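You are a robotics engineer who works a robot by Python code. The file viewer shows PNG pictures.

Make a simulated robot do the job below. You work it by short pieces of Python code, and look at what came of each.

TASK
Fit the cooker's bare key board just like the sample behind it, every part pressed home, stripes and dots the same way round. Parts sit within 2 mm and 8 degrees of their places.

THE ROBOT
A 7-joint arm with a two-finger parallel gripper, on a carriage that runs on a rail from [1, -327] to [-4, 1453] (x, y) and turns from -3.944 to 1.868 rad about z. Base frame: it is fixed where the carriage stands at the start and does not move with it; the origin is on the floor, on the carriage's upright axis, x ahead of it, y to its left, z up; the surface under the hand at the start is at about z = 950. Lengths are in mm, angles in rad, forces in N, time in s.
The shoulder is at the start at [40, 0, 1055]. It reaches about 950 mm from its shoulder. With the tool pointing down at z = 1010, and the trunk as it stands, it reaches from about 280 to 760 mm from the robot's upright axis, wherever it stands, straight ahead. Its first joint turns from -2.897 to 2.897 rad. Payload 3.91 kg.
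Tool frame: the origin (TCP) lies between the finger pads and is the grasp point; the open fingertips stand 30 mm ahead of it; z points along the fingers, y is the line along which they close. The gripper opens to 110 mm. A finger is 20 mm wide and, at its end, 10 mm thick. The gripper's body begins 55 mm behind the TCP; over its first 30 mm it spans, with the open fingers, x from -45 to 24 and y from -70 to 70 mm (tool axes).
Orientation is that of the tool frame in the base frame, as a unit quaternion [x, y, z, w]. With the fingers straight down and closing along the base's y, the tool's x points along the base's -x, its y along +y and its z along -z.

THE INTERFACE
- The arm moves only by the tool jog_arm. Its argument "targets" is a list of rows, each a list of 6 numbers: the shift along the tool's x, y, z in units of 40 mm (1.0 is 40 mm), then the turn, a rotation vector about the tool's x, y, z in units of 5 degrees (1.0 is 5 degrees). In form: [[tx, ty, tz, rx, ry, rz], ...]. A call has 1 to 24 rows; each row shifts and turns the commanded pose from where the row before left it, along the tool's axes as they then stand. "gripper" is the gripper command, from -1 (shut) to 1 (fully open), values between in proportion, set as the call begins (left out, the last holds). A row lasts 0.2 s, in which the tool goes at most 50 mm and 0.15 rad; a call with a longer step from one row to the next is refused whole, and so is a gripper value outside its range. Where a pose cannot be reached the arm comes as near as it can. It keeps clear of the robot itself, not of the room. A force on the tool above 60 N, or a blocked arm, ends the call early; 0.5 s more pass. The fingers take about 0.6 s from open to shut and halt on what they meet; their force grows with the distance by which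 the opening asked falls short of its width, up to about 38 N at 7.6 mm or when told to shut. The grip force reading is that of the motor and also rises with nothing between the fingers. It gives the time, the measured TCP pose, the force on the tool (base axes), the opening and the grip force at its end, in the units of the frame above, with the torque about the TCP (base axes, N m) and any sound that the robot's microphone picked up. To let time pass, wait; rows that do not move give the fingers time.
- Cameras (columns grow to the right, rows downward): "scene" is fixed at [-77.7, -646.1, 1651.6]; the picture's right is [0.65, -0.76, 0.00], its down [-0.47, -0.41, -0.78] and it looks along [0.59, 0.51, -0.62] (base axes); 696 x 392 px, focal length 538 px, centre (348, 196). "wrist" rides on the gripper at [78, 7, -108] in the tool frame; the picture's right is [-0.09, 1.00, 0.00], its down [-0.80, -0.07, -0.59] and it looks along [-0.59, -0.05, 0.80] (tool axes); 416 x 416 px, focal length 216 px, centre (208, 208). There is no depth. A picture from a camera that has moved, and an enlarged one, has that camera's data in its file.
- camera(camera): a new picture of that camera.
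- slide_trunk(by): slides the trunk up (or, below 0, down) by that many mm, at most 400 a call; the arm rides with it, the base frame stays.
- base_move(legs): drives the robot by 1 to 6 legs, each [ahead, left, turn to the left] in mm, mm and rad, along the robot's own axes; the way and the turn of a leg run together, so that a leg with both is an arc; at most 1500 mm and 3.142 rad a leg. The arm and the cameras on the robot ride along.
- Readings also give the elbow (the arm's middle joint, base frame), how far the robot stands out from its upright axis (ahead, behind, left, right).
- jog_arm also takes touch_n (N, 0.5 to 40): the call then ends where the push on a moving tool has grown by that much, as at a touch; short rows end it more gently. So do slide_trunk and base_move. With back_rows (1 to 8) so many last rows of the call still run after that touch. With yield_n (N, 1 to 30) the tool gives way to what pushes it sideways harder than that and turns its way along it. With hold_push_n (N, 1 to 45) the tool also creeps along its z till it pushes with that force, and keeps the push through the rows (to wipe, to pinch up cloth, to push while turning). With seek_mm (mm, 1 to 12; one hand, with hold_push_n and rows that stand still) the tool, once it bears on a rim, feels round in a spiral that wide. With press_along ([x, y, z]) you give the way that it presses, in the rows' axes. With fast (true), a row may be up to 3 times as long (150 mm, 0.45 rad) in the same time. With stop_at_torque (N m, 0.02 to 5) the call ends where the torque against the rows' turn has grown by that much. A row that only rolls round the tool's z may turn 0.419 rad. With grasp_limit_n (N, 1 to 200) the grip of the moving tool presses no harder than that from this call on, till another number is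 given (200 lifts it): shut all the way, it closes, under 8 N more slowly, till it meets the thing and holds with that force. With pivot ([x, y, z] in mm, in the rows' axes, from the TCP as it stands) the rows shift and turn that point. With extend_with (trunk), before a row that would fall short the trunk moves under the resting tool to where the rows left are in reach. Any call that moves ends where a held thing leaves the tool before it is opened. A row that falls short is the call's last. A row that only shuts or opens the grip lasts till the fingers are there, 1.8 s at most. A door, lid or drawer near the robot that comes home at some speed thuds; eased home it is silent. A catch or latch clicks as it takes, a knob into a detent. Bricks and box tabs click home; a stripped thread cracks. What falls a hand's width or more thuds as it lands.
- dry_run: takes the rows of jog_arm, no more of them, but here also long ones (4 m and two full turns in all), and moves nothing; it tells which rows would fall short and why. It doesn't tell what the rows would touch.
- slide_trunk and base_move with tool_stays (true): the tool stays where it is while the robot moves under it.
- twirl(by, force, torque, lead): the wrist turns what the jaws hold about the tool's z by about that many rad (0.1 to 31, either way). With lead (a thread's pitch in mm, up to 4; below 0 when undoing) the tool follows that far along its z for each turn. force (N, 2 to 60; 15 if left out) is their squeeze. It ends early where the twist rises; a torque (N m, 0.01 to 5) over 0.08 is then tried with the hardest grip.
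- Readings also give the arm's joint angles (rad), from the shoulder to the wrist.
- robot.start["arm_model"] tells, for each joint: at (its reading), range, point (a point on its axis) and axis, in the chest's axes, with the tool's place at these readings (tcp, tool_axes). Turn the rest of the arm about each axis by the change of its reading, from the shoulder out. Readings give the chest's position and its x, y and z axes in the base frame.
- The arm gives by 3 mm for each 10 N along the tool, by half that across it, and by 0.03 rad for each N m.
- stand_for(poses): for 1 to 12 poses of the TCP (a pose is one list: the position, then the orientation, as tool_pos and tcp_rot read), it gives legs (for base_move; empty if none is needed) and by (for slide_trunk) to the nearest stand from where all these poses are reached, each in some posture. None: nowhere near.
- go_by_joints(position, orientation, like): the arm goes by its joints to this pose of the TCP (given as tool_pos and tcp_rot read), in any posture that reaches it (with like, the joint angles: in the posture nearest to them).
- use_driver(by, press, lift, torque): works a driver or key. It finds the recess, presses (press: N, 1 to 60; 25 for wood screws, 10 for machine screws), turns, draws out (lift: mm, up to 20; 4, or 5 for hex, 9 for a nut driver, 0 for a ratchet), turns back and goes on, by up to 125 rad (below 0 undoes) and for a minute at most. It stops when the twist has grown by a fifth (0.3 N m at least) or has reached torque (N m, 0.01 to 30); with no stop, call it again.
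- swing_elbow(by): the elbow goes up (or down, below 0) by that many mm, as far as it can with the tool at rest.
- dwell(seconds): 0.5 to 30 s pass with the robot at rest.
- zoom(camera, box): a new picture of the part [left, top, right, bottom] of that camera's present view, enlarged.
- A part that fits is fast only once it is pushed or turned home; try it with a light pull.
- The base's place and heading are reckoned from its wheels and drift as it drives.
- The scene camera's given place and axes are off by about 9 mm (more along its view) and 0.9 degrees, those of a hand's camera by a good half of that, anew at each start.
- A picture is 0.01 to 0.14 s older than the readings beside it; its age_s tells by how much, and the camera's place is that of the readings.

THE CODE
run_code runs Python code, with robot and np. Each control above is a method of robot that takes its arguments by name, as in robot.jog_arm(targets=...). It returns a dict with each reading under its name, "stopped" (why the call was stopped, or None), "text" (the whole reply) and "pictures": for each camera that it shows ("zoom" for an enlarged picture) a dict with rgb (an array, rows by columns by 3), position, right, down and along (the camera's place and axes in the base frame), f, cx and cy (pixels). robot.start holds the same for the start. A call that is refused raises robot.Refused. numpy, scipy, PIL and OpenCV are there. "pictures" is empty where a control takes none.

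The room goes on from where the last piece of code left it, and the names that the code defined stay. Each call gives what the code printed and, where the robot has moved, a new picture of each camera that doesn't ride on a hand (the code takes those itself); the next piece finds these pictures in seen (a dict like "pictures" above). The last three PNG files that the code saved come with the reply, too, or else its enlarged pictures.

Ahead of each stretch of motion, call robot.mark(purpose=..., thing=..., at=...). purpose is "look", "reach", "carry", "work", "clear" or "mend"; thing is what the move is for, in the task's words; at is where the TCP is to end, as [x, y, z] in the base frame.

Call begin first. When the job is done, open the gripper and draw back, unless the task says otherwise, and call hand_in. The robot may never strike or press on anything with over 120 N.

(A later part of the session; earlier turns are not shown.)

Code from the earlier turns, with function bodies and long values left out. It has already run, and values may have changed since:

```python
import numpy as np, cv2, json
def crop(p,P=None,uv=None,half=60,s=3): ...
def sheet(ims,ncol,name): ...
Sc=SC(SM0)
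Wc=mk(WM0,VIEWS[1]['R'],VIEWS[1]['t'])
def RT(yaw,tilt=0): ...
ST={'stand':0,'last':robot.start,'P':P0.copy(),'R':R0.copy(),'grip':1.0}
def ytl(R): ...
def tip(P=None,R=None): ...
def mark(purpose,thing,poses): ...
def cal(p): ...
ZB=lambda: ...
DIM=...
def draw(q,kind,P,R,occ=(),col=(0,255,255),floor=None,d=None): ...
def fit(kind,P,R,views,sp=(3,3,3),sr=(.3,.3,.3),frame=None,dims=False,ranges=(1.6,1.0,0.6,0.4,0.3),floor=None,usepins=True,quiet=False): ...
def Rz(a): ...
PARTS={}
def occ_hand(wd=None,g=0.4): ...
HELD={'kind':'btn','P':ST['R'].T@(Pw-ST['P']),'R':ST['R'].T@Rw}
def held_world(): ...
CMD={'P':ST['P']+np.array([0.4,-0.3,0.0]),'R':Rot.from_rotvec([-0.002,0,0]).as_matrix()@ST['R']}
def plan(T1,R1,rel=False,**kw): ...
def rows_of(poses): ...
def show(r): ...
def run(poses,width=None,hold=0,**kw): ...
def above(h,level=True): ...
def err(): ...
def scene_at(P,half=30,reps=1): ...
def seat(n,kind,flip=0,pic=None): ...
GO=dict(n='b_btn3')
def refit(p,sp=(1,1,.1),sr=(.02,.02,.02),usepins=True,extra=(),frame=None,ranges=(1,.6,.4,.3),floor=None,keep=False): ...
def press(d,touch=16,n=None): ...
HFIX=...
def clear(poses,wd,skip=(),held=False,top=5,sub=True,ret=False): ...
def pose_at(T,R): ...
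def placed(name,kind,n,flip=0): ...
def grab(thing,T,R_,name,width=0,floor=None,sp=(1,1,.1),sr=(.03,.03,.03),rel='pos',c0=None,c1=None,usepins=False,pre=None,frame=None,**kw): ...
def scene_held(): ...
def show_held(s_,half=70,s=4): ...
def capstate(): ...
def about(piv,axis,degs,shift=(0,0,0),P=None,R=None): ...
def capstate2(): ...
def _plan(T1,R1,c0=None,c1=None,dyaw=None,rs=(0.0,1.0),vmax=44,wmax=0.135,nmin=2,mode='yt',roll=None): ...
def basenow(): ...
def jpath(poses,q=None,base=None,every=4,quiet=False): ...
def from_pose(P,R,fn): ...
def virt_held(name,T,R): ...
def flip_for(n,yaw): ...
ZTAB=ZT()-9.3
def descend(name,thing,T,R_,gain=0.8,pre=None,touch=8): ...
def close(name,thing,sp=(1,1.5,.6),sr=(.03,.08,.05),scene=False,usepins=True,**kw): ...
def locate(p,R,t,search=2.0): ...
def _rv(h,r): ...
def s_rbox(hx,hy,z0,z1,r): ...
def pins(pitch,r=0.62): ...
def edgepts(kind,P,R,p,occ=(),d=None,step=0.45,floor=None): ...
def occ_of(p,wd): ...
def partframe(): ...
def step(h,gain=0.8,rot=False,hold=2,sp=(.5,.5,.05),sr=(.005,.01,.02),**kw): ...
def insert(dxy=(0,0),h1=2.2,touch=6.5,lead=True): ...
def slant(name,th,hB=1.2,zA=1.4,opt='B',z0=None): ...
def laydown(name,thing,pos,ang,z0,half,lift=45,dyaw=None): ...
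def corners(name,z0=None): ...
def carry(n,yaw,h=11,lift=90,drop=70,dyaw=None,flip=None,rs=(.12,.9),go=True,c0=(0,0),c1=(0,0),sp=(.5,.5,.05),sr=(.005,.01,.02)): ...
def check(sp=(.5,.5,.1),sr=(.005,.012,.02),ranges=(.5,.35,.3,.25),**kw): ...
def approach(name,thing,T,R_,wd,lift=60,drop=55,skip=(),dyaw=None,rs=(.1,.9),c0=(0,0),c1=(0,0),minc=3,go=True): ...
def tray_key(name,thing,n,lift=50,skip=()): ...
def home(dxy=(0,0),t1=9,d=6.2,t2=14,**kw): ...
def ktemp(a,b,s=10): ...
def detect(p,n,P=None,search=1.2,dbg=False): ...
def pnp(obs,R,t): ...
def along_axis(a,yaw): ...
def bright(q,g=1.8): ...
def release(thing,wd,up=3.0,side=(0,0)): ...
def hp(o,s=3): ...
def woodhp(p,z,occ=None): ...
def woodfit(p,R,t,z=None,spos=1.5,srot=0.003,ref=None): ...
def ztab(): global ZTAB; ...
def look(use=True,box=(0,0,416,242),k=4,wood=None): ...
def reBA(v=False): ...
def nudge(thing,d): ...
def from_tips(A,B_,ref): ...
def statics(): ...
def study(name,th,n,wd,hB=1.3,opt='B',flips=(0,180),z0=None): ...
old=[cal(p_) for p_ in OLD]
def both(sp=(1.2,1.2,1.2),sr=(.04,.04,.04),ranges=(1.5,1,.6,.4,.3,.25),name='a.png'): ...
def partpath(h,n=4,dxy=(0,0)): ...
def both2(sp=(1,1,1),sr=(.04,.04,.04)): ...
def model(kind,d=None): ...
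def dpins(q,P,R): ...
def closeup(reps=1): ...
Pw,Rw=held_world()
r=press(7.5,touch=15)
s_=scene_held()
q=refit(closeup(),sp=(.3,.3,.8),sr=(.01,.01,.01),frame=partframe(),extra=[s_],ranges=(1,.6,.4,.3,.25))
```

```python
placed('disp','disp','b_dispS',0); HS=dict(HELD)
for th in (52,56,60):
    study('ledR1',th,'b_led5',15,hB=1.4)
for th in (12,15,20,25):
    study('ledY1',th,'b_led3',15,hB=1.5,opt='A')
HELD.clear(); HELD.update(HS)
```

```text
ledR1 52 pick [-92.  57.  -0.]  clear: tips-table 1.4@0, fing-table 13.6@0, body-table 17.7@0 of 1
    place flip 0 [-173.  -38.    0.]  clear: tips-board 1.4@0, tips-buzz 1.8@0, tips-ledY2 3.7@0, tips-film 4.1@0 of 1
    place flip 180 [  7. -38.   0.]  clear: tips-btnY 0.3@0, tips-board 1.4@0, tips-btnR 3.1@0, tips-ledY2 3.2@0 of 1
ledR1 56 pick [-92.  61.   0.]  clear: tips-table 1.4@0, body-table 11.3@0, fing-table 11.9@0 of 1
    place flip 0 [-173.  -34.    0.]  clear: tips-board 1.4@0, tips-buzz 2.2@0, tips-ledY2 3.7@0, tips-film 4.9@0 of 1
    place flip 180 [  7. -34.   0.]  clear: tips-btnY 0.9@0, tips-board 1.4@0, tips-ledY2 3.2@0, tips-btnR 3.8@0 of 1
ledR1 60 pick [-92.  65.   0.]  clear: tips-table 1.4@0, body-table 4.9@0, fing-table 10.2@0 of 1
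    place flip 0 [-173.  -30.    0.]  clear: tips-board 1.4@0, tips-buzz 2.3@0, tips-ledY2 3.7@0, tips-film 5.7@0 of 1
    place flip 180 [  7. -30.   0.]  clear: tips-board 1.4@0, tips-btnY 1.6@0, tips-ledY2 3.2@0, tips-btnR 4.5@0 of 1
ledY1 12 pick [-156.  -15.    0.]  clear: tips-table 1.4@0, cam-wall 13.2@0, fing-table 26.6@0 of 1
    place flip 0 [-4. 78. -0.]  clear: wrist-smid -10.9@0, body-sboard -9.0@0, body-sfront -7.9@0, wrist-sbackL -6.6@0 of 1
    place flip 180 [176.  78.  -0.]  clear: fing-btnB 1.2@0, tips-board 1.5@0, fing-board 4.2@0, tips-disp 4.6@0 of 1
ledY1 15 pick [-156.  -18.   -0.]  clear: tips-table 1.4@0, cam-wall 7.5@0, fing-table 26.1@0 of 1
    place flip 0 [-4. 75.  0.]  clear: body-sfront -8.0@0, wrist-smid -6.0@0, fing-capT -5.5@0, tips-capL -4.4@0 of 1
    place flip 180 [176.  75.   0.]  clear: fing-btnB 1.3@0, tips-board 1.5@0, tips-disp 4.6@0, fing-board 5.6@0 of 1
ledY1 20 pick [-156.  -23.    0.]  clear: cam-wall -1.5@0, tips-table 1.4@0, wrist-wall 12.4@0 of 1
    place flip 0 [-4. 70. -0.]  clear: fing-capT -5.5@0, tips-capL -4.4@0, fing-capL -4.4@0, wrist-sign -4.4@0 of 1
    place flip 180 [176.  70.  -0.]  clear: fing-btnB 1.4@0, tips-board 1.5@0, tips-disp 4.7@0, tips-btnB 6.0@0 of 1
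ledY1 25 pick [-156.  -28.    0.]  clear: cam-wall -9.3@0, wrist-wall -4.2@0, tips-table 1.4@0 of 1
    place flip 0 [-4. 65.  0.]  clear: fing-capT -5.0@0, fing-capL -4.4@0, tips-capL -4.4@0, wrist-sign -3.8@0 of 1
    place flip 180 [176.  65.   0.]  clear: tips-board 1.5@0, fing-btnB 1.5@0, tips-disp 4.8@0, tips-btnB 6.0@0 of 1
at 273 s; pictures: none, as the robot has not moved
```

```python
release('display',24,up=5,side=(-0.4,0))
T,R_=slant('ledR1',60,hB=1.4,zA=1.3)
p=approach('ledR1','red LED',T+[0,0,15],R_,24,lift=85,drop=55,skip=['disp'],rs=(.15,.9),go=False)
pl=plan(T+[0,0,15],R_,c0=[0,0,85],c1=[0,0,55],rs=(.15,.9)); clear(pl[:3],24,skip=[]); print([round(float(tip(*x)[2]-ZB()),1) for x in pl])
```

```text
t 273.6 stop: None | F [0.4, 0.3, 0.1] T [0.0, 0.01, 0.02] w 23.9 ff 0.0 q [-0.63  0.44  0.09  1.73 -0.04  0.98  2.3 ]
   rows 13, least margin 0.55 at j6 row 11, max err 0.0, joint travel 1.6
  path: [('tips-table', 16.3, 11.0), ('body-table', 19.8, 11.0), ('tips-film', 22.7, 0.0), ('fing-table', 25.1, 11.0), ('body-tray', 27.1, 11.0)]
NOT RUN every row is in reach
  clear: tips-btnW1 7.3@0, tips-disp 9.4@0, tips-btnB 10.0@0, tips-ic 10.6@0, tips-film 15.1@0.5 of 3
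[18.2, 37.7, 48.6, 53.4, 55.0, 54.8, 53.2, 50.2, 45.8, 39.1, 27.5, 13.6, 1.4]
at 274 s; pictures: scene
```

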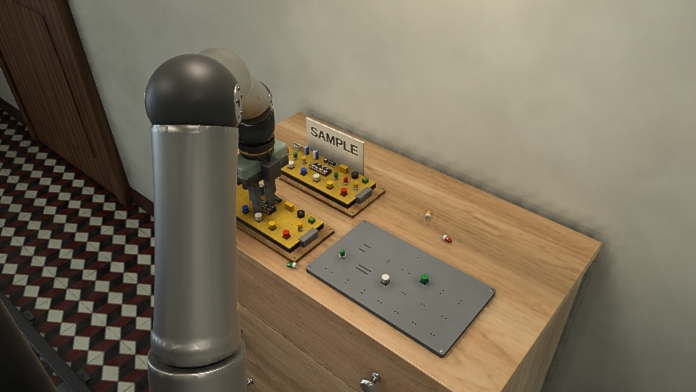

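```python
mark('reach','red LED',pl); r=run(pl[:2])
if not r['stopped']: r=run(pl[2:],width=17.5,hold=2)
p=look(); reBA(); p=cal(p)
k,P_,R0_=PARTS['ledR1']
P2,R2,_=fit(k,P_,R0_,[(p,occ_hand()),(old[0],()),(Sc,()),(Wc,())],sp=(1,1,1),sr=(.08,.15,.08),floor=ZTAB,ranges=(1.5,1,.6,.4,.3)); PARTS['ledR1']=[k,P2,R2]; print(P2,R2[:,2],R2[:,1])
sheet([draw(crop(p,P2+R2[:,2]*6,half=100,s=3),k,P2,R2,occ_hand(),floor=ZTAB),draw(crop(Wc,P2+R2[:,2]*6,half=75,s=4),k,P2,R2,(),floor=ZTAB),seat('b_dispS','disp',0)],3,'a.png')
```

```text
t 274.6 stop: None | F [1.4, 0.6, 0.5] T [0.02, -0.05, 0.0] w 23.9 ff 0.1 q [-0.58  0.39  0.08  1.7  -0.03  1.06  2.23]
t 277.2 stop: None | F [0.03, -0.68, -0.24] T [0.01, 0.0, 0.01] w 17.9 ff 0.0 q [0.45 0.82 0.16 1.5  0.96 1.43 0.82]
look: 17 feats rms 0.015 sd [0.04 0.02 0.06] | tip [ 604.73 -306.15  975.55] seen-cmd [-0.51 -1.59  0.42] mrad [ 1.1 -1.   0.2]
 fit led n 971 med 0.079 dp [-0.01 -0.1   0.05] deg [-0.72  1.73 -0.64] sd [0.04 0.03 0.05] [0.29 1.49 0.27]
[ 605.43 -297.85  955.65] [-0.04 -1.   -0.07] [ 0.99 -0.03 -0.15]
 fit disp n 347 med 0.016 dp [-0.03  0.04  0.22] deg [-0.36  0.38 -0.13] sd [0.1  0.12 0.12] [0.12 0.31 0.12]
at 277 s; pictures: scene, a.png
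```

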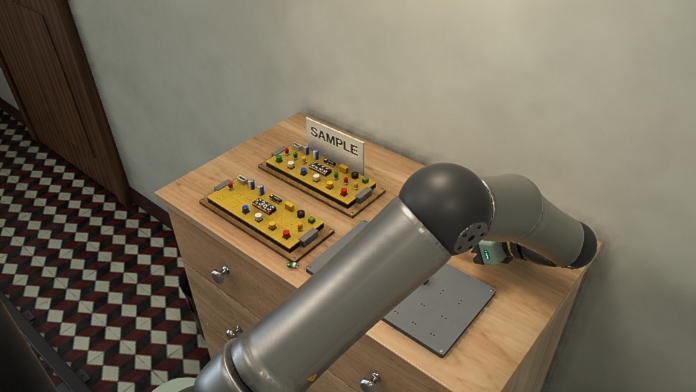

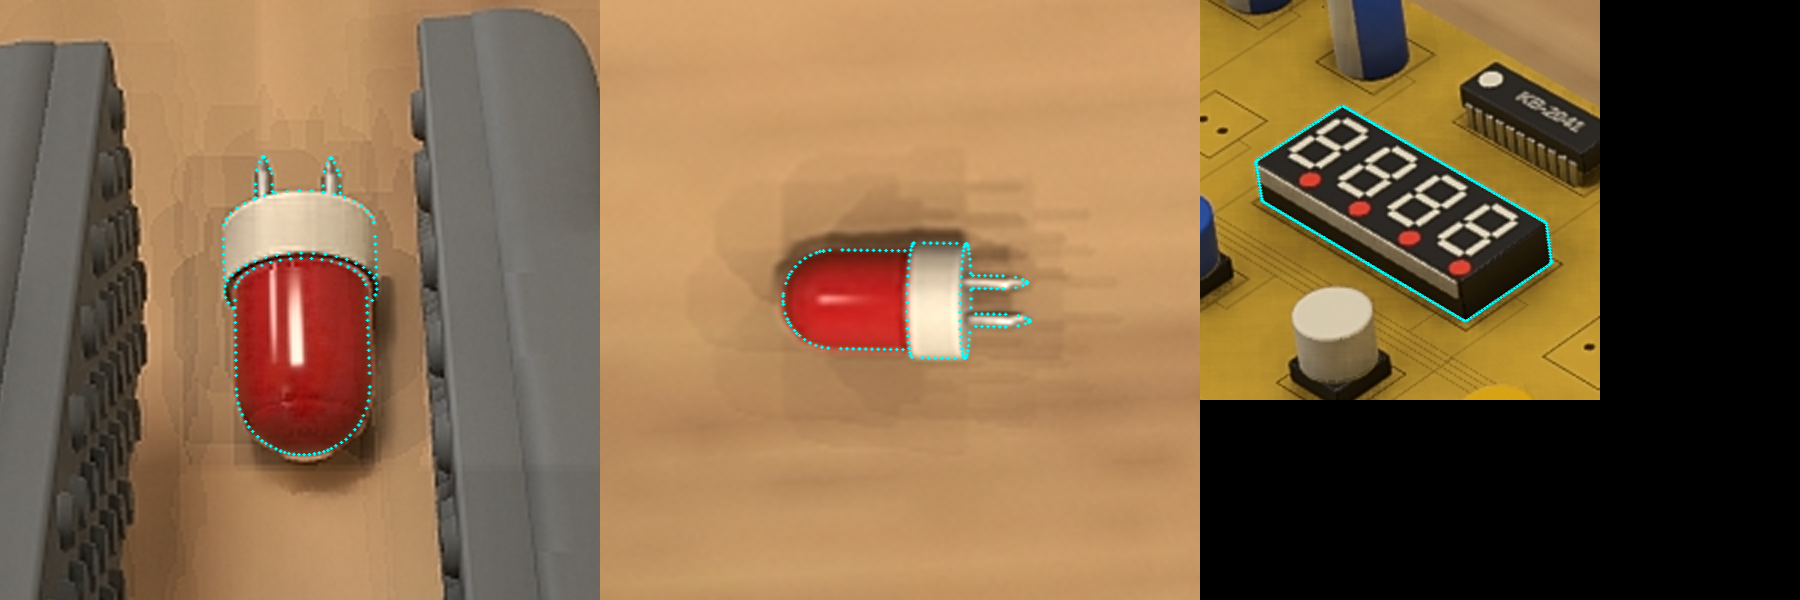

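```python
T,R_=slant('ledR1',60,hB=1.3,zA=1.1)
p=descend('ledR1','red LED',T,R_,pre=14.5)
k,P_,R0_=PARTS['ledR1']; sheet([draw(crop(p,P_+R0_[:,2]*6,half=100,s=3),k,P_,R0_,occ_hand(),floor=ZTAB)],1,'a.png')
```

```text
clear: tips-table 0.8@4, body-table 5.6@4, fing-table 9.9@4 of 5
t 278.8 stop: None | F [-0.19, 0.14, 0.19] T [-0.01, 0.01, 0.01] w 15.1 ff 0.1 q [0.44 0.83 0.15 1.52 0.96 1.39 0.8 ]
look: 14 feats rms 0.014 sd [0.05 0.04 0.11] | tip [ 605.57 -303.25  959.28] seen-cmd [ 0.1   0.2  -0.32] mrad [ 3.6  0.5 -1.4]
   low corner 0.49 over surface, board-side corner h 0.15, sideways -0.36
at 279 s; pictures: scene, a.png
```

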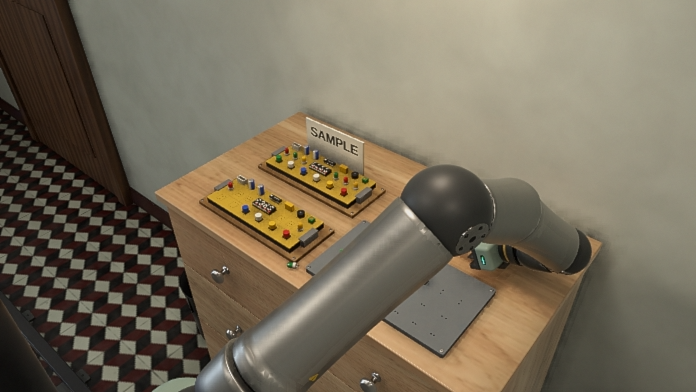

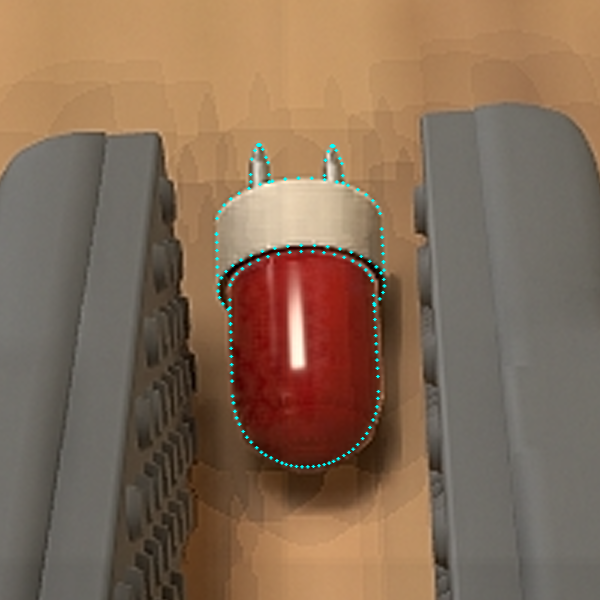

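```python
a=PARTS['ledR1'][2][:,2]
r=run([(CMD['P']+a*1.2+np.array([0,0,0.5])-ST['R'][:,1]*0.2,CMD['R'])],hold=2) if not mark('reach','red LED',[(CMD['P']+a*1.2,CMD['R'])]) else None
p=look(); corners('ledR1')
k,P_,R0_=PARTS['ledR1']; sheet([draw(crop(p,P_+R0_[:,2]*6,half=100,s=3),k,P_,R0_,occ_hand(),floor=ZTAB)],1,'a.png')
```

```text
t 279.5 stop: None | F [0.02, -0.17, 0.44] T [0.06, 0.0, 0.03] w 15.1 ff 0.2 q [0.44 0.83 0.15 1.52 0.96 1.39 0.8 ]
look: 14 feats rms 0.009 sd [0.05 0.04 0.11] | tip [ 604.8  -303.97  960.33] seen-cmd [-0.44  0.63  0.38] mrad [ 2.8  0.5 -1.1]
   low corner 1.54 over surface, board-side corner h 0.81, sideways 0.38
at 280 s; pictures: scene, a.png
```

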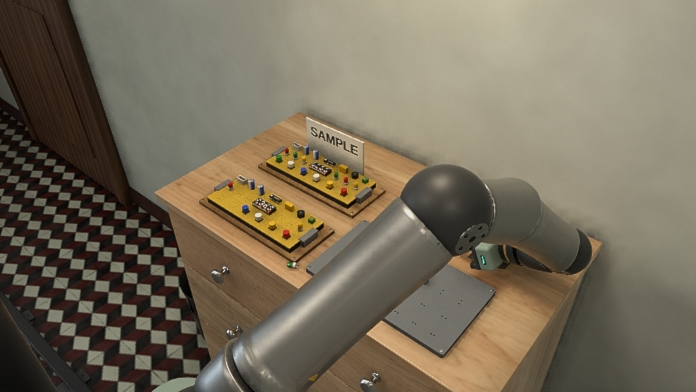

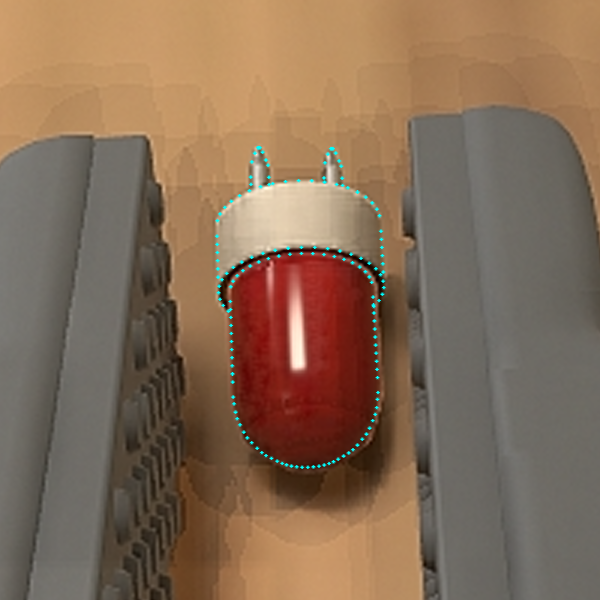

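```python
o=close('ledR1','red LED',sp=(.7,.7,.2),sr=(.15,.015,.06)); sheet(o,1,'a.png')
carry('b_led5',7,h=11,lift=85,drop=70,go=False)
```

```text
t 280.5 stop: None | F [-0.18, -0.11, 0.18] T [0.0, 0.03, 0.02] w 8.8 ff 38.0 q [0.44 0.83 0.15 1.51 0.96 1.4  0.81]
look: 14 feats rms 0.014 sd [0.05 0.04 0.11] | tip [ 605.53 -304.73  960.45] seen-cmd [ 0.37 -0.26  0.42] mrad [ 2.8  0.2 -1.1]
 fit led n 113 med 0.036 dp [ 0.48 -0.11 -0.02] deg [-1.06 -0.5  -0.04] sd [0.14 0.07 0.19] [3.65 0.56 0.61]
 held at [-1.61 -0.03 37.86] axis [-0.49  0.   -0.87] pinline [-0.15  0.99  0.08]
   low corner 1.66 over surface, board-side corner h 1.18, sideways -0.02
  to [427.11 -61.15 990.79] [  9.9 -29.3   0.1]
  clear: tips-btnY 1.1@0, tips-board 1.2@0, tips-ledY2 2.4@0, tips-btnR 4.9@0 of 1
   rows 22, least margin 0.31 at j4 row 21, max err 0.0, joint travel 1.9
  path: [('part-board', np.float64(5.0), 20.0), ('tips-ledY2', np.float64(5.1), 19.5), ('tips-btnY', np.float64(6.5), 20.0), ('tips-btnR', np.float64(10.3), 20.0), ('part-ledY2', np.float64(10.4), 18.5)]
NOT RUN every row is in reach
at 281 s; pictures: scene, a.png
```

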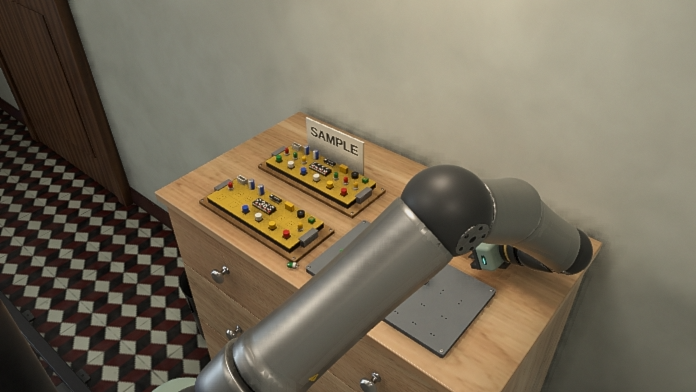

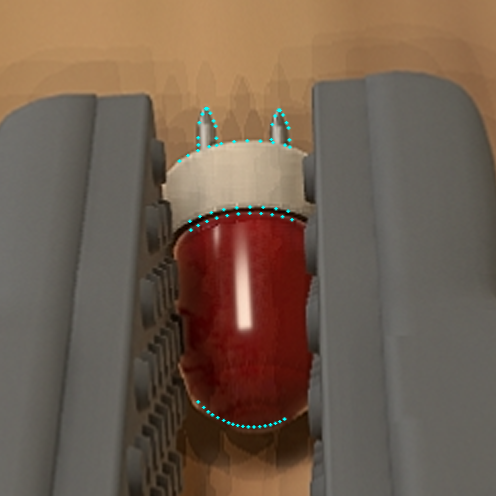

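```python
q=carry('b_led5',7,h=11.5,lift=85,drop=95)
if q:
    s_=scene_held(); sheet([q,show_held(s_)],2,'a.png')
```

```text
to [427.11 -61.15 991.29] [  9.9 -29.3   0.1]
  clear: tips-btnY 1.1@0, tips-board 1.2@0, tips-ledY2 2.4@0, tips-btnR 4.9@0 of 1
   rows 22, least margin 0.31 at j4 row 21, max err 0.0, joint travel 1.9
  path: [('part-board', np.float64(5.5), 20.0), ('tips-ledY2', np.float64(5.9), 20.0), ('tips-btnY', np.float64(6.8), 20.0), ('tips-btnR', np.float64(10.5), 20.0), ('tips-board', np.float64(12.7), 20.0)]
t 285.4 stop: None | F [0.31, 0.29, 0.08] T [0.03, 0.0, -0.01] w 8.8 ff 38.1 q [-0.48  0.13  0.26  2.25 -0.76  0.43  1.2 ]
look: 25 feats rms 0.026 sd [0.05 0.04 0.07] | tip [427.14 -60.87 989.46] seen-cmd [ 0.04  0.28 -1.84] mrad [-1.   0.2 -4.5]
 fit led n 110 med 0.038 dp [ 0.1  0.  -0. ] deg [-0.01 -0.03  0.17] sd [0.07 0.07 0.05] [0.29 0.43 0.49]
  pin tips - holes [0.05 0.23 3.76] base h 9.76 tilt/yaw deg [-0.23 -0.05 -0.27]
at 285 s; pictures: scene, a.png
```

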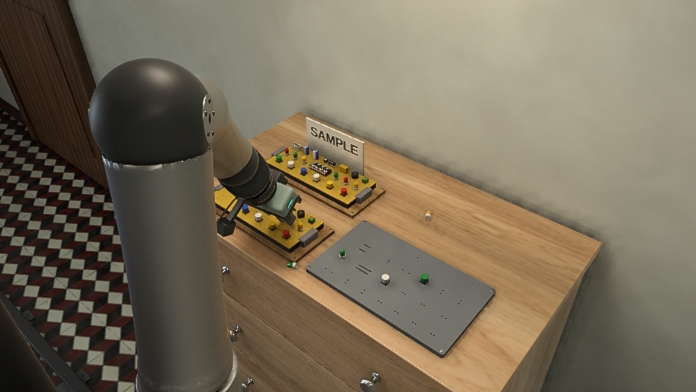

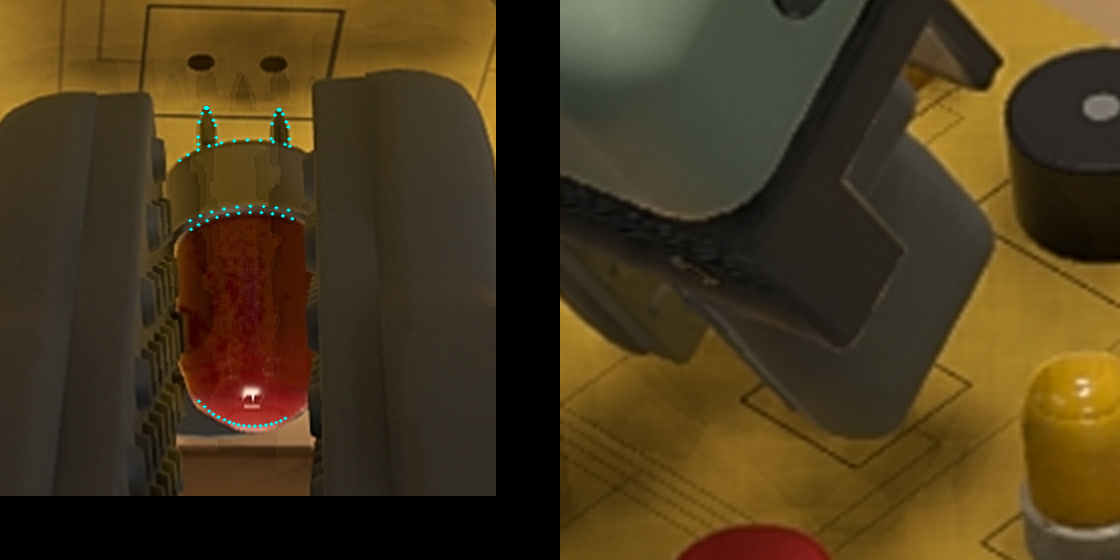

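```python
q=step(7.0,sp=(.3,.3,.05)); sheet([q],1,'a.png')
```

```text
t 286.1 stop: None | F [0.07, 0.17, -0.19] T [-0.02, -0.02, 0.02] w 8.8 ff 37.9 q [-0.48  0.13  0.25  2.25 -0.78  0.42  1.21]
look: 23 feats rms 0.028 sd [0.05 0.04 0.07] | tip [427.34 -60.89 987.62] seen-cmd [ 0.27  0.39 -0.55] mrad [-1.4  0.1 -4. ]
 fit led n 108 med 0.034 dp [ 0.08  0.   -0.  ] deg [-0.01  0.02 -0.09] sd [0.07 0.07 0.05] [0.29 0.43 0.48]
  pin tips - holes [0.24 0.23 1.91] base h 7.91 tilt/yaw deg [-0.01  0.04 -0.29]
at 286 s; pictures: scene, a.png
```

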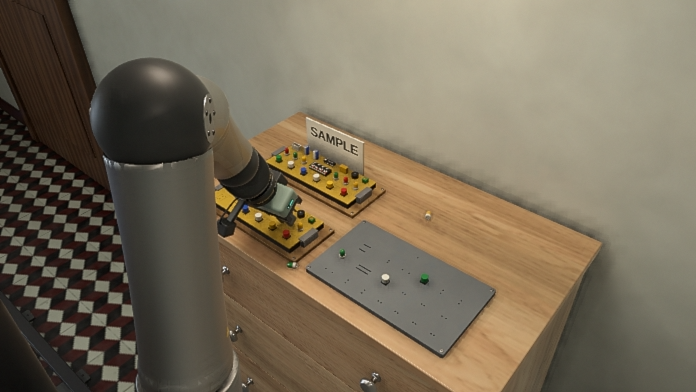

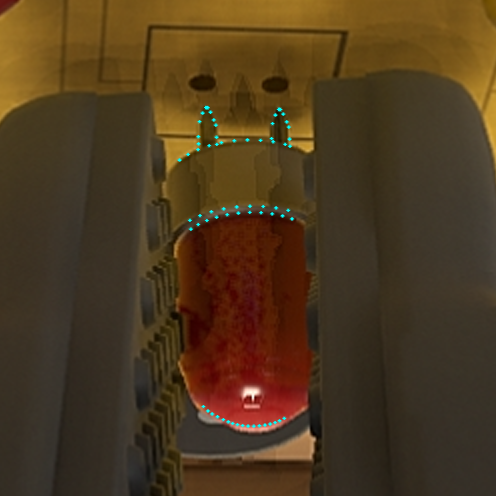

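```python
r=insert(dxy=(0.12,0.05),h1=2.4,touch=8,lead=False)
q=check(sp=(.3,.3,.1),sr=(.01,.03,.02)); sheet([q],1,'a.png')
```

```text
t 287.8 stop: None | F [-0.7, -0.6, 6.2] T [0.01, -0.1, 0.01] w 8.8 ff 38.0 q [-0.49  0.14  0.24  2.26 -0.81  0.41  1.25]
look: 21 feats rms 0.033 sd [0.05 0.04 0.07] | tip [427.29 -60.73 984.56] seen-cmd [0.27 0.66 2.01] mrad [ 0.3 -5.  -2.4]
 fit led n 85 med 0.036 dp [ 0.02 -0.05  0.  ] deg [-0.01  0.3   0.51] sd [0.15 0.09 0.1 ] [0.57 1.24 0.58]
  pin tips - holes [ 0.23  0.3  -1.18] base h 4.82 tilt/yaw deg [-0.56 -0.07 -0.24]
at 288 s; pictures: scene, a.png
```

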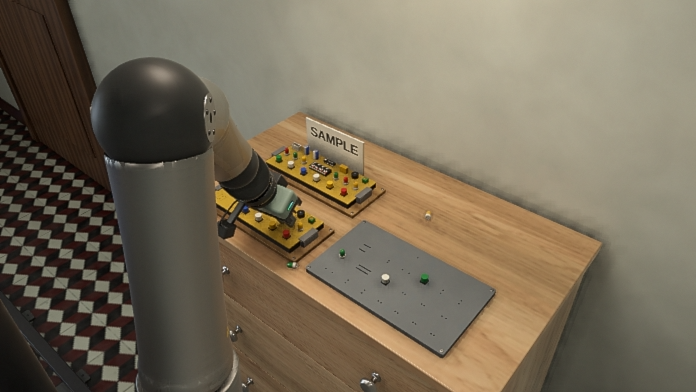

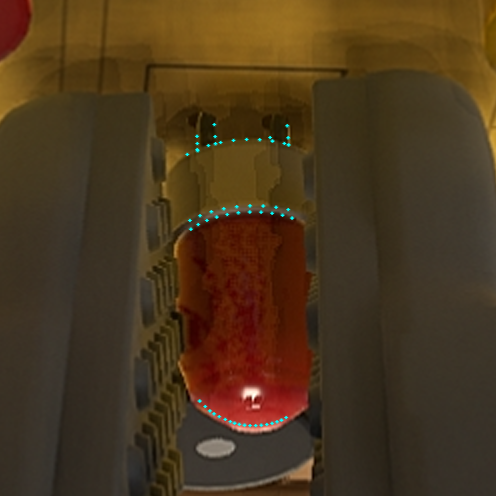

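```python
r=press(7.0,touch=11)
q=check(sp=(.3,.3,.3),sr=(.01,.03,.02)); sheet([q],1,'a.png')
```

```text
t 289.6 stop: None | F [-0.65, -0.9, 9.08] T [0.0, -0.2, 0.08] w 8.8 ff 38.0 q [-0.5   0.15  0.23  2.26 -0.84  0.4   1.28]
   > heard: snap
look: 19 feats rms 0.037 sd [0.05 0.05 0.07] | tip [427.18 -60.61 979.61] seen-cmd [0.17 0.77 4.07] mrad [ 1.6 -7.8 -2.6]
 fit led n 59 med 0.039 dp [ 0.05  0.05 -0.03] deg [-0.    0.01  0.1 ] sd [0.2  0.2  0.27] [0.57 1.42 0.92]
  pin tips - holes [ 0.2   0.58 -6.08] base h -0.08 tilt/yaw deg [-0.04 -0.45 -0.25]
at 290 s; pictures: scene, a.png
```

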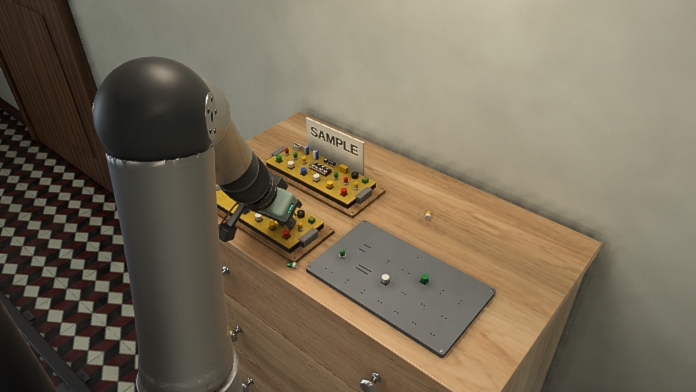

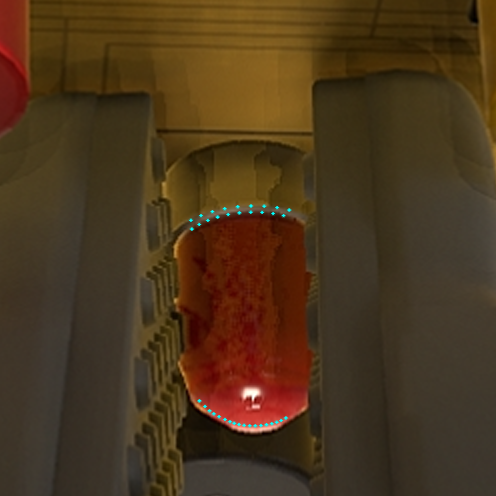

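```python
r=press(1.0,touch=5); p=look(use=False); err()
placed('ledR1','led','b_led5',GO['flip']); HS=dict(HELD)
print(PARTS['ledG'],DIM['led']); print({k:(v[0].round(1),v[2].round(1)) for k,v in statics().items()})
s_=scene_at(PARTS['ledG'][1],reps=2); k,P_,R0_=PARTS['ledG']
sheet([draw(crop(s_,P_,half=150,s=3),k,P_,R0_,(),floor=ZTAB),draw(crop(Wc,P_,half=150,s=3),k,P_,R0_,(),floor=ZTAB)],2,'a.png')
```

```text
t 290.4 stop: None | F [-1.03, -0.79, 11.61] T [-0.01, -0.23, 0.05] w 8.8 ff 38.5 q [-0.5   0.15  0.23  2.27 -0.85  0.4   1.29]
look: 18 feats rms 0.030 sd [0.05 0.05 0.07] | tip [427.16 -60.62 979.54] seen-cmd [0.15 0.76 4.99] mrad [ 2.2 -9.8 -2.9]
  pin tips - holes [ 0.21  0.57 -6.15] base h -0.15 tilt/yaw deg [-0.   -0.56 -0.26]
['led', array([ 371.84, -133.24,  955.47]), array([[-0.11, -0.87, -0.48],
       [-0.14, -0.47,  0.87],
       [-0.98,  0.17, -0.07]])] [5.52, 5.05, 4.75, 17.65]
{'table': (array([ 564.5, -133. ,  874.9]), array([223.5, 398. ,  74.9])), 'tray': (array([ 461.2, -295.8,  929.9]), array([ 85.2, 144.2,  29.9])), 'base': (array([429.4,  12.6, 930. ]), array([ 54.6, 140.4,  30. ])), 'board': (array([429.4,  13.4, 936.9]), array([ 46.2, 120.8,  36.9])), 'clampR': (array([ 430.8, -109.2,  938.4]), array([20.8,  6.2, 38.4])), 'clampL': (array([429.8, 136.5, 938.4]), array([20.8,  6.5, 38.4])), 'sbase': (array([593.9,  12.6, 930. ]), array([ 56.1, 140.4,  30. ])), 'sboard': (array([594.2,  14.2, 936.9]), array([ 47. , 120. ,  36.9])), 'sclamp': (array([ 594.7, -108.8,  938. ]), array([21.5,  6.5, 38. ])), 'sfront': (array([565.2,  14.7, 943.9]), array([  8. , 103.5,  43.9])), 'smid': (array([598.2,  13.7, 945.9]), array([ 11. , 107.5,  45.9])), 'sbackR': (array([626.2, -32.3, 944.4]), array([10. , 62.5, 44.4])), 'sbackL': (array([626.7,  85.7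, 947.4]), array([ 7.5, 40.5, 47.4])), 'sign': (array([645.7,  14.2, 977.9]), array([ 4.5, 83. , 77.9])), 'wall': (array([1149.5,    0. , 1500. ]), array([ 350.5, 2000. , 1500. ]))}
at 290 s; pictures: scene, a.png
```

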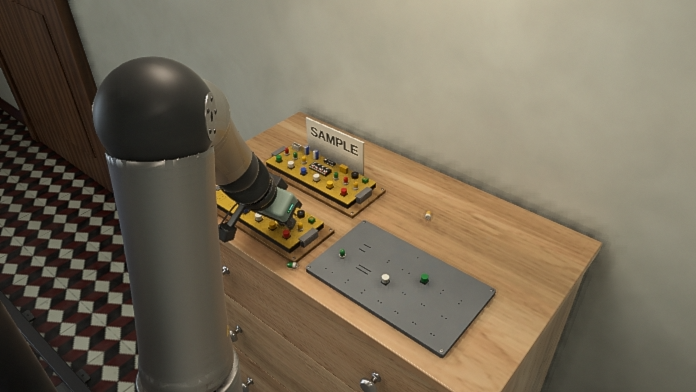

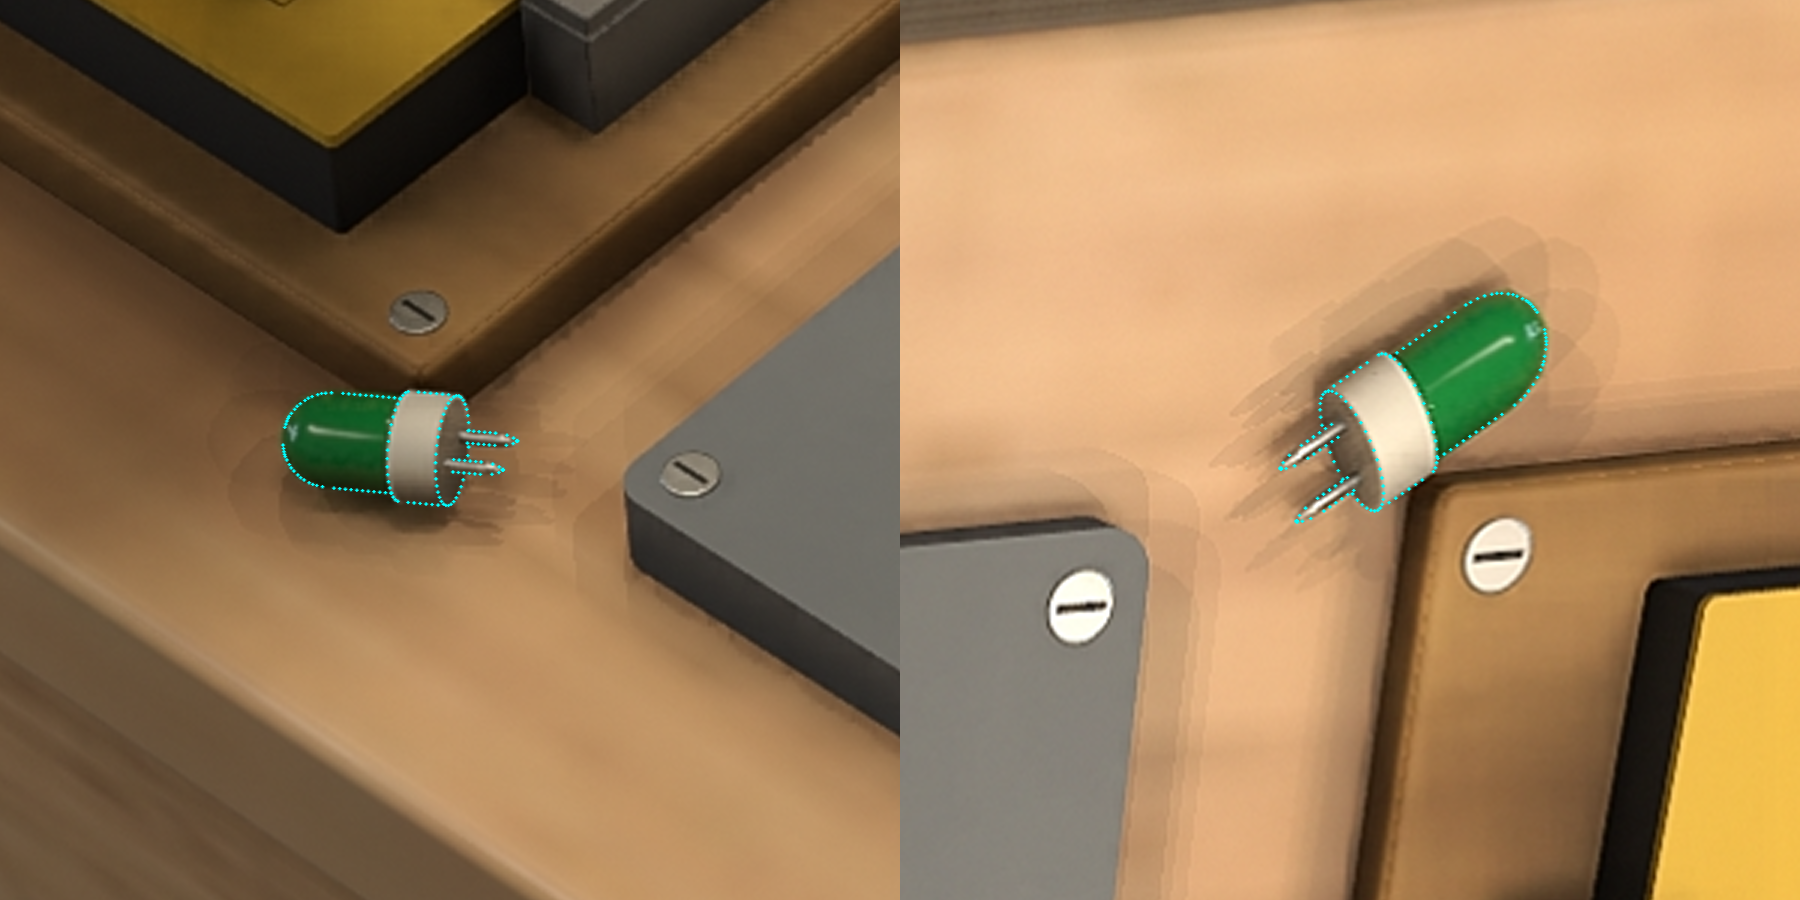

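```python
print({k:(v.min(0).round(),v.max(0).round()) for k,v in HFIX.items()})
T,R_=slant('ledY1',13,hB=1.6,zA=1.3,opt='A'); print(T,ytl(R_))
pl=plan(T+[0,0,15],R_,c0=[-8,0,85],c1=[-25,-10,60],rs=(.15,.9),dyaw=-165); q1=jpath(pl,every=4); clear(pl[1:],17,skip=['ledR1','ledY1'],top=6); print(robot.dry_run(targets=rows_of(pl if len(pl)<=24 else pl[::-1][::2][::-1]))['text'][:300])
virt_held('ledY1',T,R_)
C0=dict(CMD); S0=dict(ST)
CMD['P'],CMD['R']=pose_at(T,R_); 
GO['n']='b_led3'; GO['flip']=180; T2,R2=above(11); print(T2,ytl(R2))
for dy in (-28,332):
    pl2=plan(T2,R2,c0=[-30,0,90],c1=[-10,0,80],rs=(.12,.85),dyaw=dy); print(dy); jpath(pl2,q=q1,every=3); clear(pl2[1:],9,skip=['ledY1'],held=True,top=8)
CMD.update(C0); HELD.clear(); HELD.update(HS)
```

```text
{'body': (array([ -46.,  -70., -110.]), array([ 26.,  70., -53.])), 'cam': (array([  60.,  -18., -150.]), array([112.,  33., -98.])), 'wrist': (array([ -58.,  -57., -263.]), array([  58.,   58., -105.]))}
[ 644.11 -237.4   953.89] (np.float64(-155.8876704314193), np.float64(-16.352418538609896), np.float64(-7.951386703658792e-16))
     3 [-0.49  0.14  0.15  2.12 -0.63  0.62  1.24] err 0.0 wrist [ 357.  -87. 1230.] elbow [ 116. -271. 1427.]
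     7 [-0.55  0.26  0.04  1.91 -0.57  0.9   1.6 ] err 0.0 wrist [ 418.  -68. 1239.] elbow [ 155. -246. 1413.]
     11 [-0.54  0.41 -0.05  1.69 -0.42  1.13  1.89] err 0.0 wrist [ 493.  -70. 1242.] elbow [ 201. -224. 1389.]
     15 [-0.5   0.55 -0.15  1.46 -0.24  1.32  2.17] err 0.0 wrist [ 570.  -99. 1241.] elbow [ 247. -212. 1359.]
     19 [-0.45  0.7  -0.29  1.26 -0.01  1.46  2.47] err 0.0 wrist [ 635. -149. 1234.] elbow [ 290. -210. 1324.]
     23 [-0.4   0.89 -0.49  1.03  0.26  1.56  2.7 ] err 0.0 wrist [ 697. -210. 1206.] elbow [ 340. -212. 1268.]
     24 [-0.4   0.93 -0.52  0.99  0.3   1.56  2.69] err 0.0 wrist [ 705. -210. 1194.] elbow [ 348. -209. 1255.]
   rows 25, least margin 0.30 at j7 row 23, max err 0.0, joint travel 2.0
  clear: cam-wall 11.1@23, tips-table 16.3@23, tips-ledY2 16.4@0, tips-trim 30.3@0, tips-buzz 31.0@0.5, tips-clampR 31.2@0 of 24
every row is in reach
[432.97  60.55 996.07] (np.float64(175.65377574414453), np.float64(77.0), np.float64(3.825586029490356e-15))
-28
     2 [-0.61  0.72 -0.64  1.3   0.37  1.4   2.73] err 0.0 wrist [ 632. -178. 1241.] elbow [ 278. -179. 1320.]
     5 [-1.04  0.48 -0.91  1.74  0.49  0.92  2.83] err 0.0 wrist [ 507. -150. 1259.] elbow [ 166. -163. 1382.]
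     8 [-1.66  0.53 -1.4   2.06  0.83  0.48  2.79] err 0.0 wrist [ 391. -106. 1233.] elbow [  60. -117. 1380.]
     11 [-1.99  0.74 -1.48  2.23  1.44  0.08  2.56] err 0.0 wrist [ 293.  -40. 1173.] elbow [ -31.  -65. 1333.]
     14 [-1.92  0.71 -0.96  2.17  1.57 -0.69  2.7 ] err 0.0 wrist [ 215.   55. 1081.] elbow [ -20.  -60. 1331.]
     16 [-1.81  0.72 -0.76  2.12  1.58 -0.81  2.73] err 0.0 wrist [ 205.   78. 1049.] elbow [   2.  -47. 1322.]
   rows 17, least margin 0.15 at j7 row 6, max err 0.0, joint travel 3.0
  clear: fing-btnB 4.8@15, part-board 5.0@15, tips-disp 8.5@15, tips-btnB 9.7@15, tips-board 12.6@15, fing-board 15.8@15, part-disp 16.7@15, part-capL 17.1@13.5 of 16
332
     2 [-0.54  0.79 -0.57  1.19  0.28  1.47  2.57] err 0.0 wrist [ 658. -178. 1227.] elbow [ 303. -186. 1300.]
     5 [-0.57  0.64 -0.48  1.37  0.19  1.29  2.27] err 0.0 wrist [ 612. -163. 1244.] elbow [ 265. -195. 1340.]
     8 [-0.49  0.53 -0.32  1.48  0.15  1.16  1.95] err 0.0 wrist [ 583. -165. 1254.] elbow [ 243. -222. 1365.]
     11 [-0.37  0.48 -0.15  1.52  0.17  1.14  1.58] err 0.0 wrist [ 574. -175. 1258.] elbow [ 238. -247. 1375.]
     14 [-0.27  0.5  -0.02  1.49  0.21  1.22  1.2 ] err 0.0 wrist [ 583. -179. 1259.] elbow [ 249. -262. 1371.]
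     17 [-0.22  0.57  0.07  1.39  0.2   1.38  0.86] err 0.0 wrist [ 605. -167. 1257.] elbow [ 270. -265. 1356.]
     20 [-0.23  0.66  0.13  1.24  0.15  1.58  0.58] err 0.0 wrist [ 629. -136. 1251.] elbow [ 297. -254. 1332.]
     23 [-0.29  0.77  0.16  1.08  0.04  1.79  0.31] err 0.0 wrist [ 644.  -83. 1242.] elbow [ 318. -229. 1302.]
     26 [-0.41  0.86  0.13  0.95 -0.09  1.96  0.01] err 0.0 wrist [ 640.  -17. 1230.] elbow [ 325. -190. 1276.]
     29 [-0.58  0.89 -0.    0.91 -0.23  2.01 -0.33] err 10.6 wrist [ 609.   53. 1216.] elbow [ 309. -143. 1264.]
     32 [-0.77  0.87 -0.15  1.01 -0.37  1.95 -0.65] err 0.0 wrist [ 552.  113. 1199.] elbow [ 271. -102. 1271.]
     35 [-0.96  0.8  -0.23  1.21 -0.55  1.77 -0.85] err 0.0 wrist [ 475.  152. 1179.] elbow [ 220.  -79. 1293.]
     38 [-1.1   0.7  -0.24  1.47 -0.77  1.55 -0.91] err 0.0 wrist [ 389.  161. 1157.] elbow [ 172.  -78. 1322.]
     41 [-1.21  0.59 -0.22  1.74 -1.06  1.34 -0.85] err 0.0 wrist [ 308.  138. 1133.] elbow [ 135.  -94. 1350.]
     44 [-1.27  0.5  -0.2   2.01 -1.43  1.18 -0.68] err 0.0 wrist [ 245.   91. 1105.] elbow [ 111. -114. 1371.]
     47 [-1.31  0.54 -0.15  2.13 -1.72  1.15 -0.47] err 0.0 wrist [ 205.   75. 1063.] elbow [ 105. -101. 1363.]
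     48 [-1.3   0.57 -0.14  2.12 -1.73  1.16 -0.45] err 0.0 wrist [ 205.   78. 1049.] elbow [ 109.  -90. 1355.]
   rows 49, least margin 0.00 at j6 row 28, max err 10.6, joint travel 5.0
  clear: fing-btnB 4.8@47, part-board 5.0@47, tips-disp 8.5@47, tips-btnB 9.7@47, tips-board 12.6@47, fing-board 15.8@47, part-disp 16.7@47, part-capL 17.1@45.5 of 48
at 290 s; pictures: scene
```

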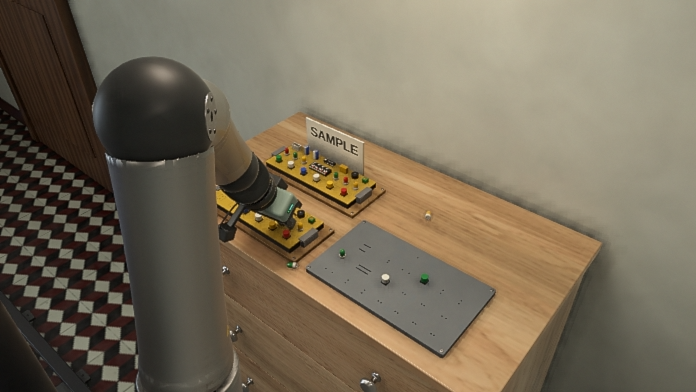

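```python
release('red LED',13.5,up=4.5,side=(0,-0.2))
k,P_,R0_=PARTS['ledY1']; a=R0_[:,2]; ya=np.degrees(np.arctan2(a[1],a[0]))
Tg=np.r_[(P_+a*8)[:2],ZTAB+1.5]
pl=plan(Tg+[0,0,16],RT(ya),c0=[0,0,90],c1=[0,0,55],rs=(.15,.9)); jpath(pl,quiet=True); clear(pl[1:],18,skip=['ledR1','ledY1']); clear(pl[:3],13.5,skip=[]); d=robot.dry_run(targets=rows_of(pl))['text']; print(d)
print([round(float(tip(*x)[2]-ZB()),1) for x in pl])
if 'every row' in d:
    mark('reach','yellow LED',pl); r=run(pl[:2])
    if not r['stopped']: r=run(pl[2:],width=18,hold=2)
    p=look(); reBA(); p=cal(p)
    P2,R2,_=fit(k,P_,R0_,[(p,occ_hand()),(Sc,()),(Wc,())],sp=(1,1,1),sr=(.15,.15,.08),floor=ZTAB,ranges=(1.5,1,.6,.4,.3)); PARTS['ledY1']=[k,P2,R2]; print(P2,R2[:,2],R2[:,1])
    sheet([draw(crop(p,P2+R2[:,2]*6,half=100,s=3),k,P2,R2,occ_hand(),floor=ZTAB),seat('b_led5','led',0)],2,'a.png')
```

```text
t 291.1 stop: None | F [-0.3, 0.0, 1.0] T [0.02, -0.01, 0.01] w 13.5 ff 0.0 q [-0.5   0.15  0.24  2.27 -0.83  0.4   1.27]
   rows 10, least margin 0.32 at j4 row 0, max err 0.0, joint travel 1.7
  clear: tips-table 17.5@8, tips-ledY2 20.3@0, tips-trim 31.8@0, tips-buzz 33.3@0, tips-board 37.8@0 of 9
  clear: tips-ledY2 0.8@0, tips-ledR1 2.3@0, tips-btnY 10.3@0, tips-btnR 13.9@0, tips-board 16.1@0 of 3
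every row is in reach
[21.0, 42.7, 53.4, 55.9, 53.7, 47.7, 37.9, 22.6, 6.0, -6.4]
t 292.0 stop: None | F [-0.5, -0.2, -0.4] T [0.01, 0.01, 0.01] w 13.5 ff 0.1 q [-0.39  0.09  0.26  2.21 -0.6   0.45  0.96]
t 294.1 stop: None | F [-0.07, -0.06, -0.19] T [-0.01, 0.01, 0.0] w 17.3 ff 0.1 q [ 0.04  0.69  0.27  1.36 -0.19  1.12 -0.17]
look: 0 feats + wood n 30441 corr 0.98 sd [0.11 0.18 0.13] | tip [ 641.15 -237.6   967.44] seen-cmd [0.04 1.13 0.17] mrad [ 3.4 -0.9  2.1]
 fit led n 737 med 0.113 dp [-0.05 -0.17  0.15] deg [3.24 0.79 0.91] sd [0.07 0.04 0.1 ] [1.78 0.92 0.24]
[ 633.77 -242.16  955.79] [ 0.9   0.43 -0.05] [-0.42  0.9   0.14]
 fit led n 7 med 0.023 dp [-0.    0.01  0.15] deg [-0.01 -0.01  0.01] sd [0.15 0.15 1.49] [1.14 1.14 1.72]
at 294 s; pictures: scene, a.png
```

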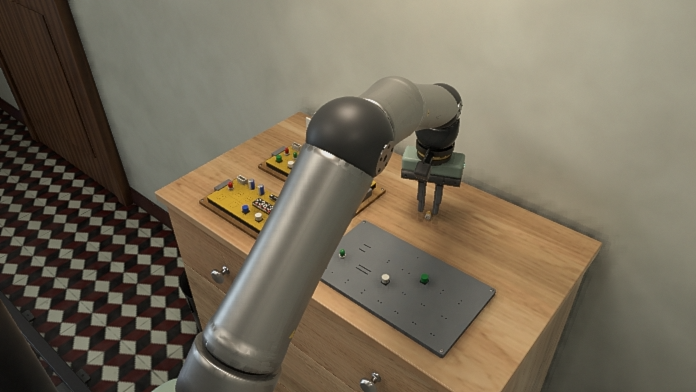

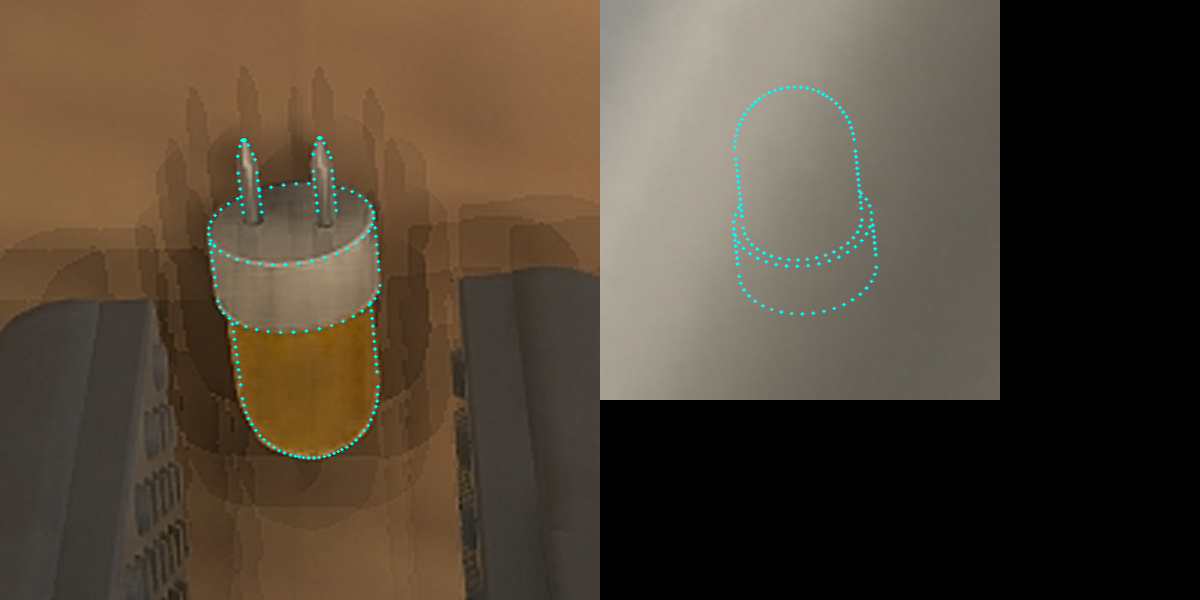

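```python
k,P_,R0_=PARTS['ledY1']; a=R0_[:,2]; ya=np.degrees(np.arctan2(a[1],a[0]))
q=grab('yellow LED',np.r_[(P_+a*8)[:2],ZTAB+1.5],RT(ya),'ledY1',floor=ZTAB,sp=(1,1,.3),sr=(.08,.08,.05),usepins=True,pre=15)
s_=scene_held(); sheet([q,show_held(s_)],2,'a.png')
```

```text
clear: tips-table 1.4@2, fing-table 28.4@2, body-table 84.4@2 of 3
t 295.2 stop: None | F [-0.1, -0.7, -0.1] T [0.0, -0.01, 0.01] w 14.7 ff 0.0 q [ 0.04  0.7   0.27  1.38 -0.19  1.08 -0.18]
t 296.2 stop: None | F [-0.12, 0.16, -0.15] T [0.04, 0.04, 0.02] w 9.9 ff 38.3 q [ 0.04  0.7   0.27  1.38 -0.19  1.08 -0.18]
look: 0 feats + wood n 26090 corr 0.98 sd [0.13 0.21 0.16] | tip [ 641.23 -239.73  951.4 ] seen-cmd [ 0.25 -0.07  0.26] mrad [ 3.2 -1.8 -2.5]
 fit led n 127 med 0.070 dp [1.95 0.08 0.12] deg [-0.84 -0.8  -1.67] sd [0.17 0.09 0.29] [3.25 1.49 0.59]
 held at [ 5.96  0.21 25.47] axis [-1.   -0.03  0.04] pinline [-0.03  0.99 -0.11]
at 296 s; pictures: scene, a.png
```

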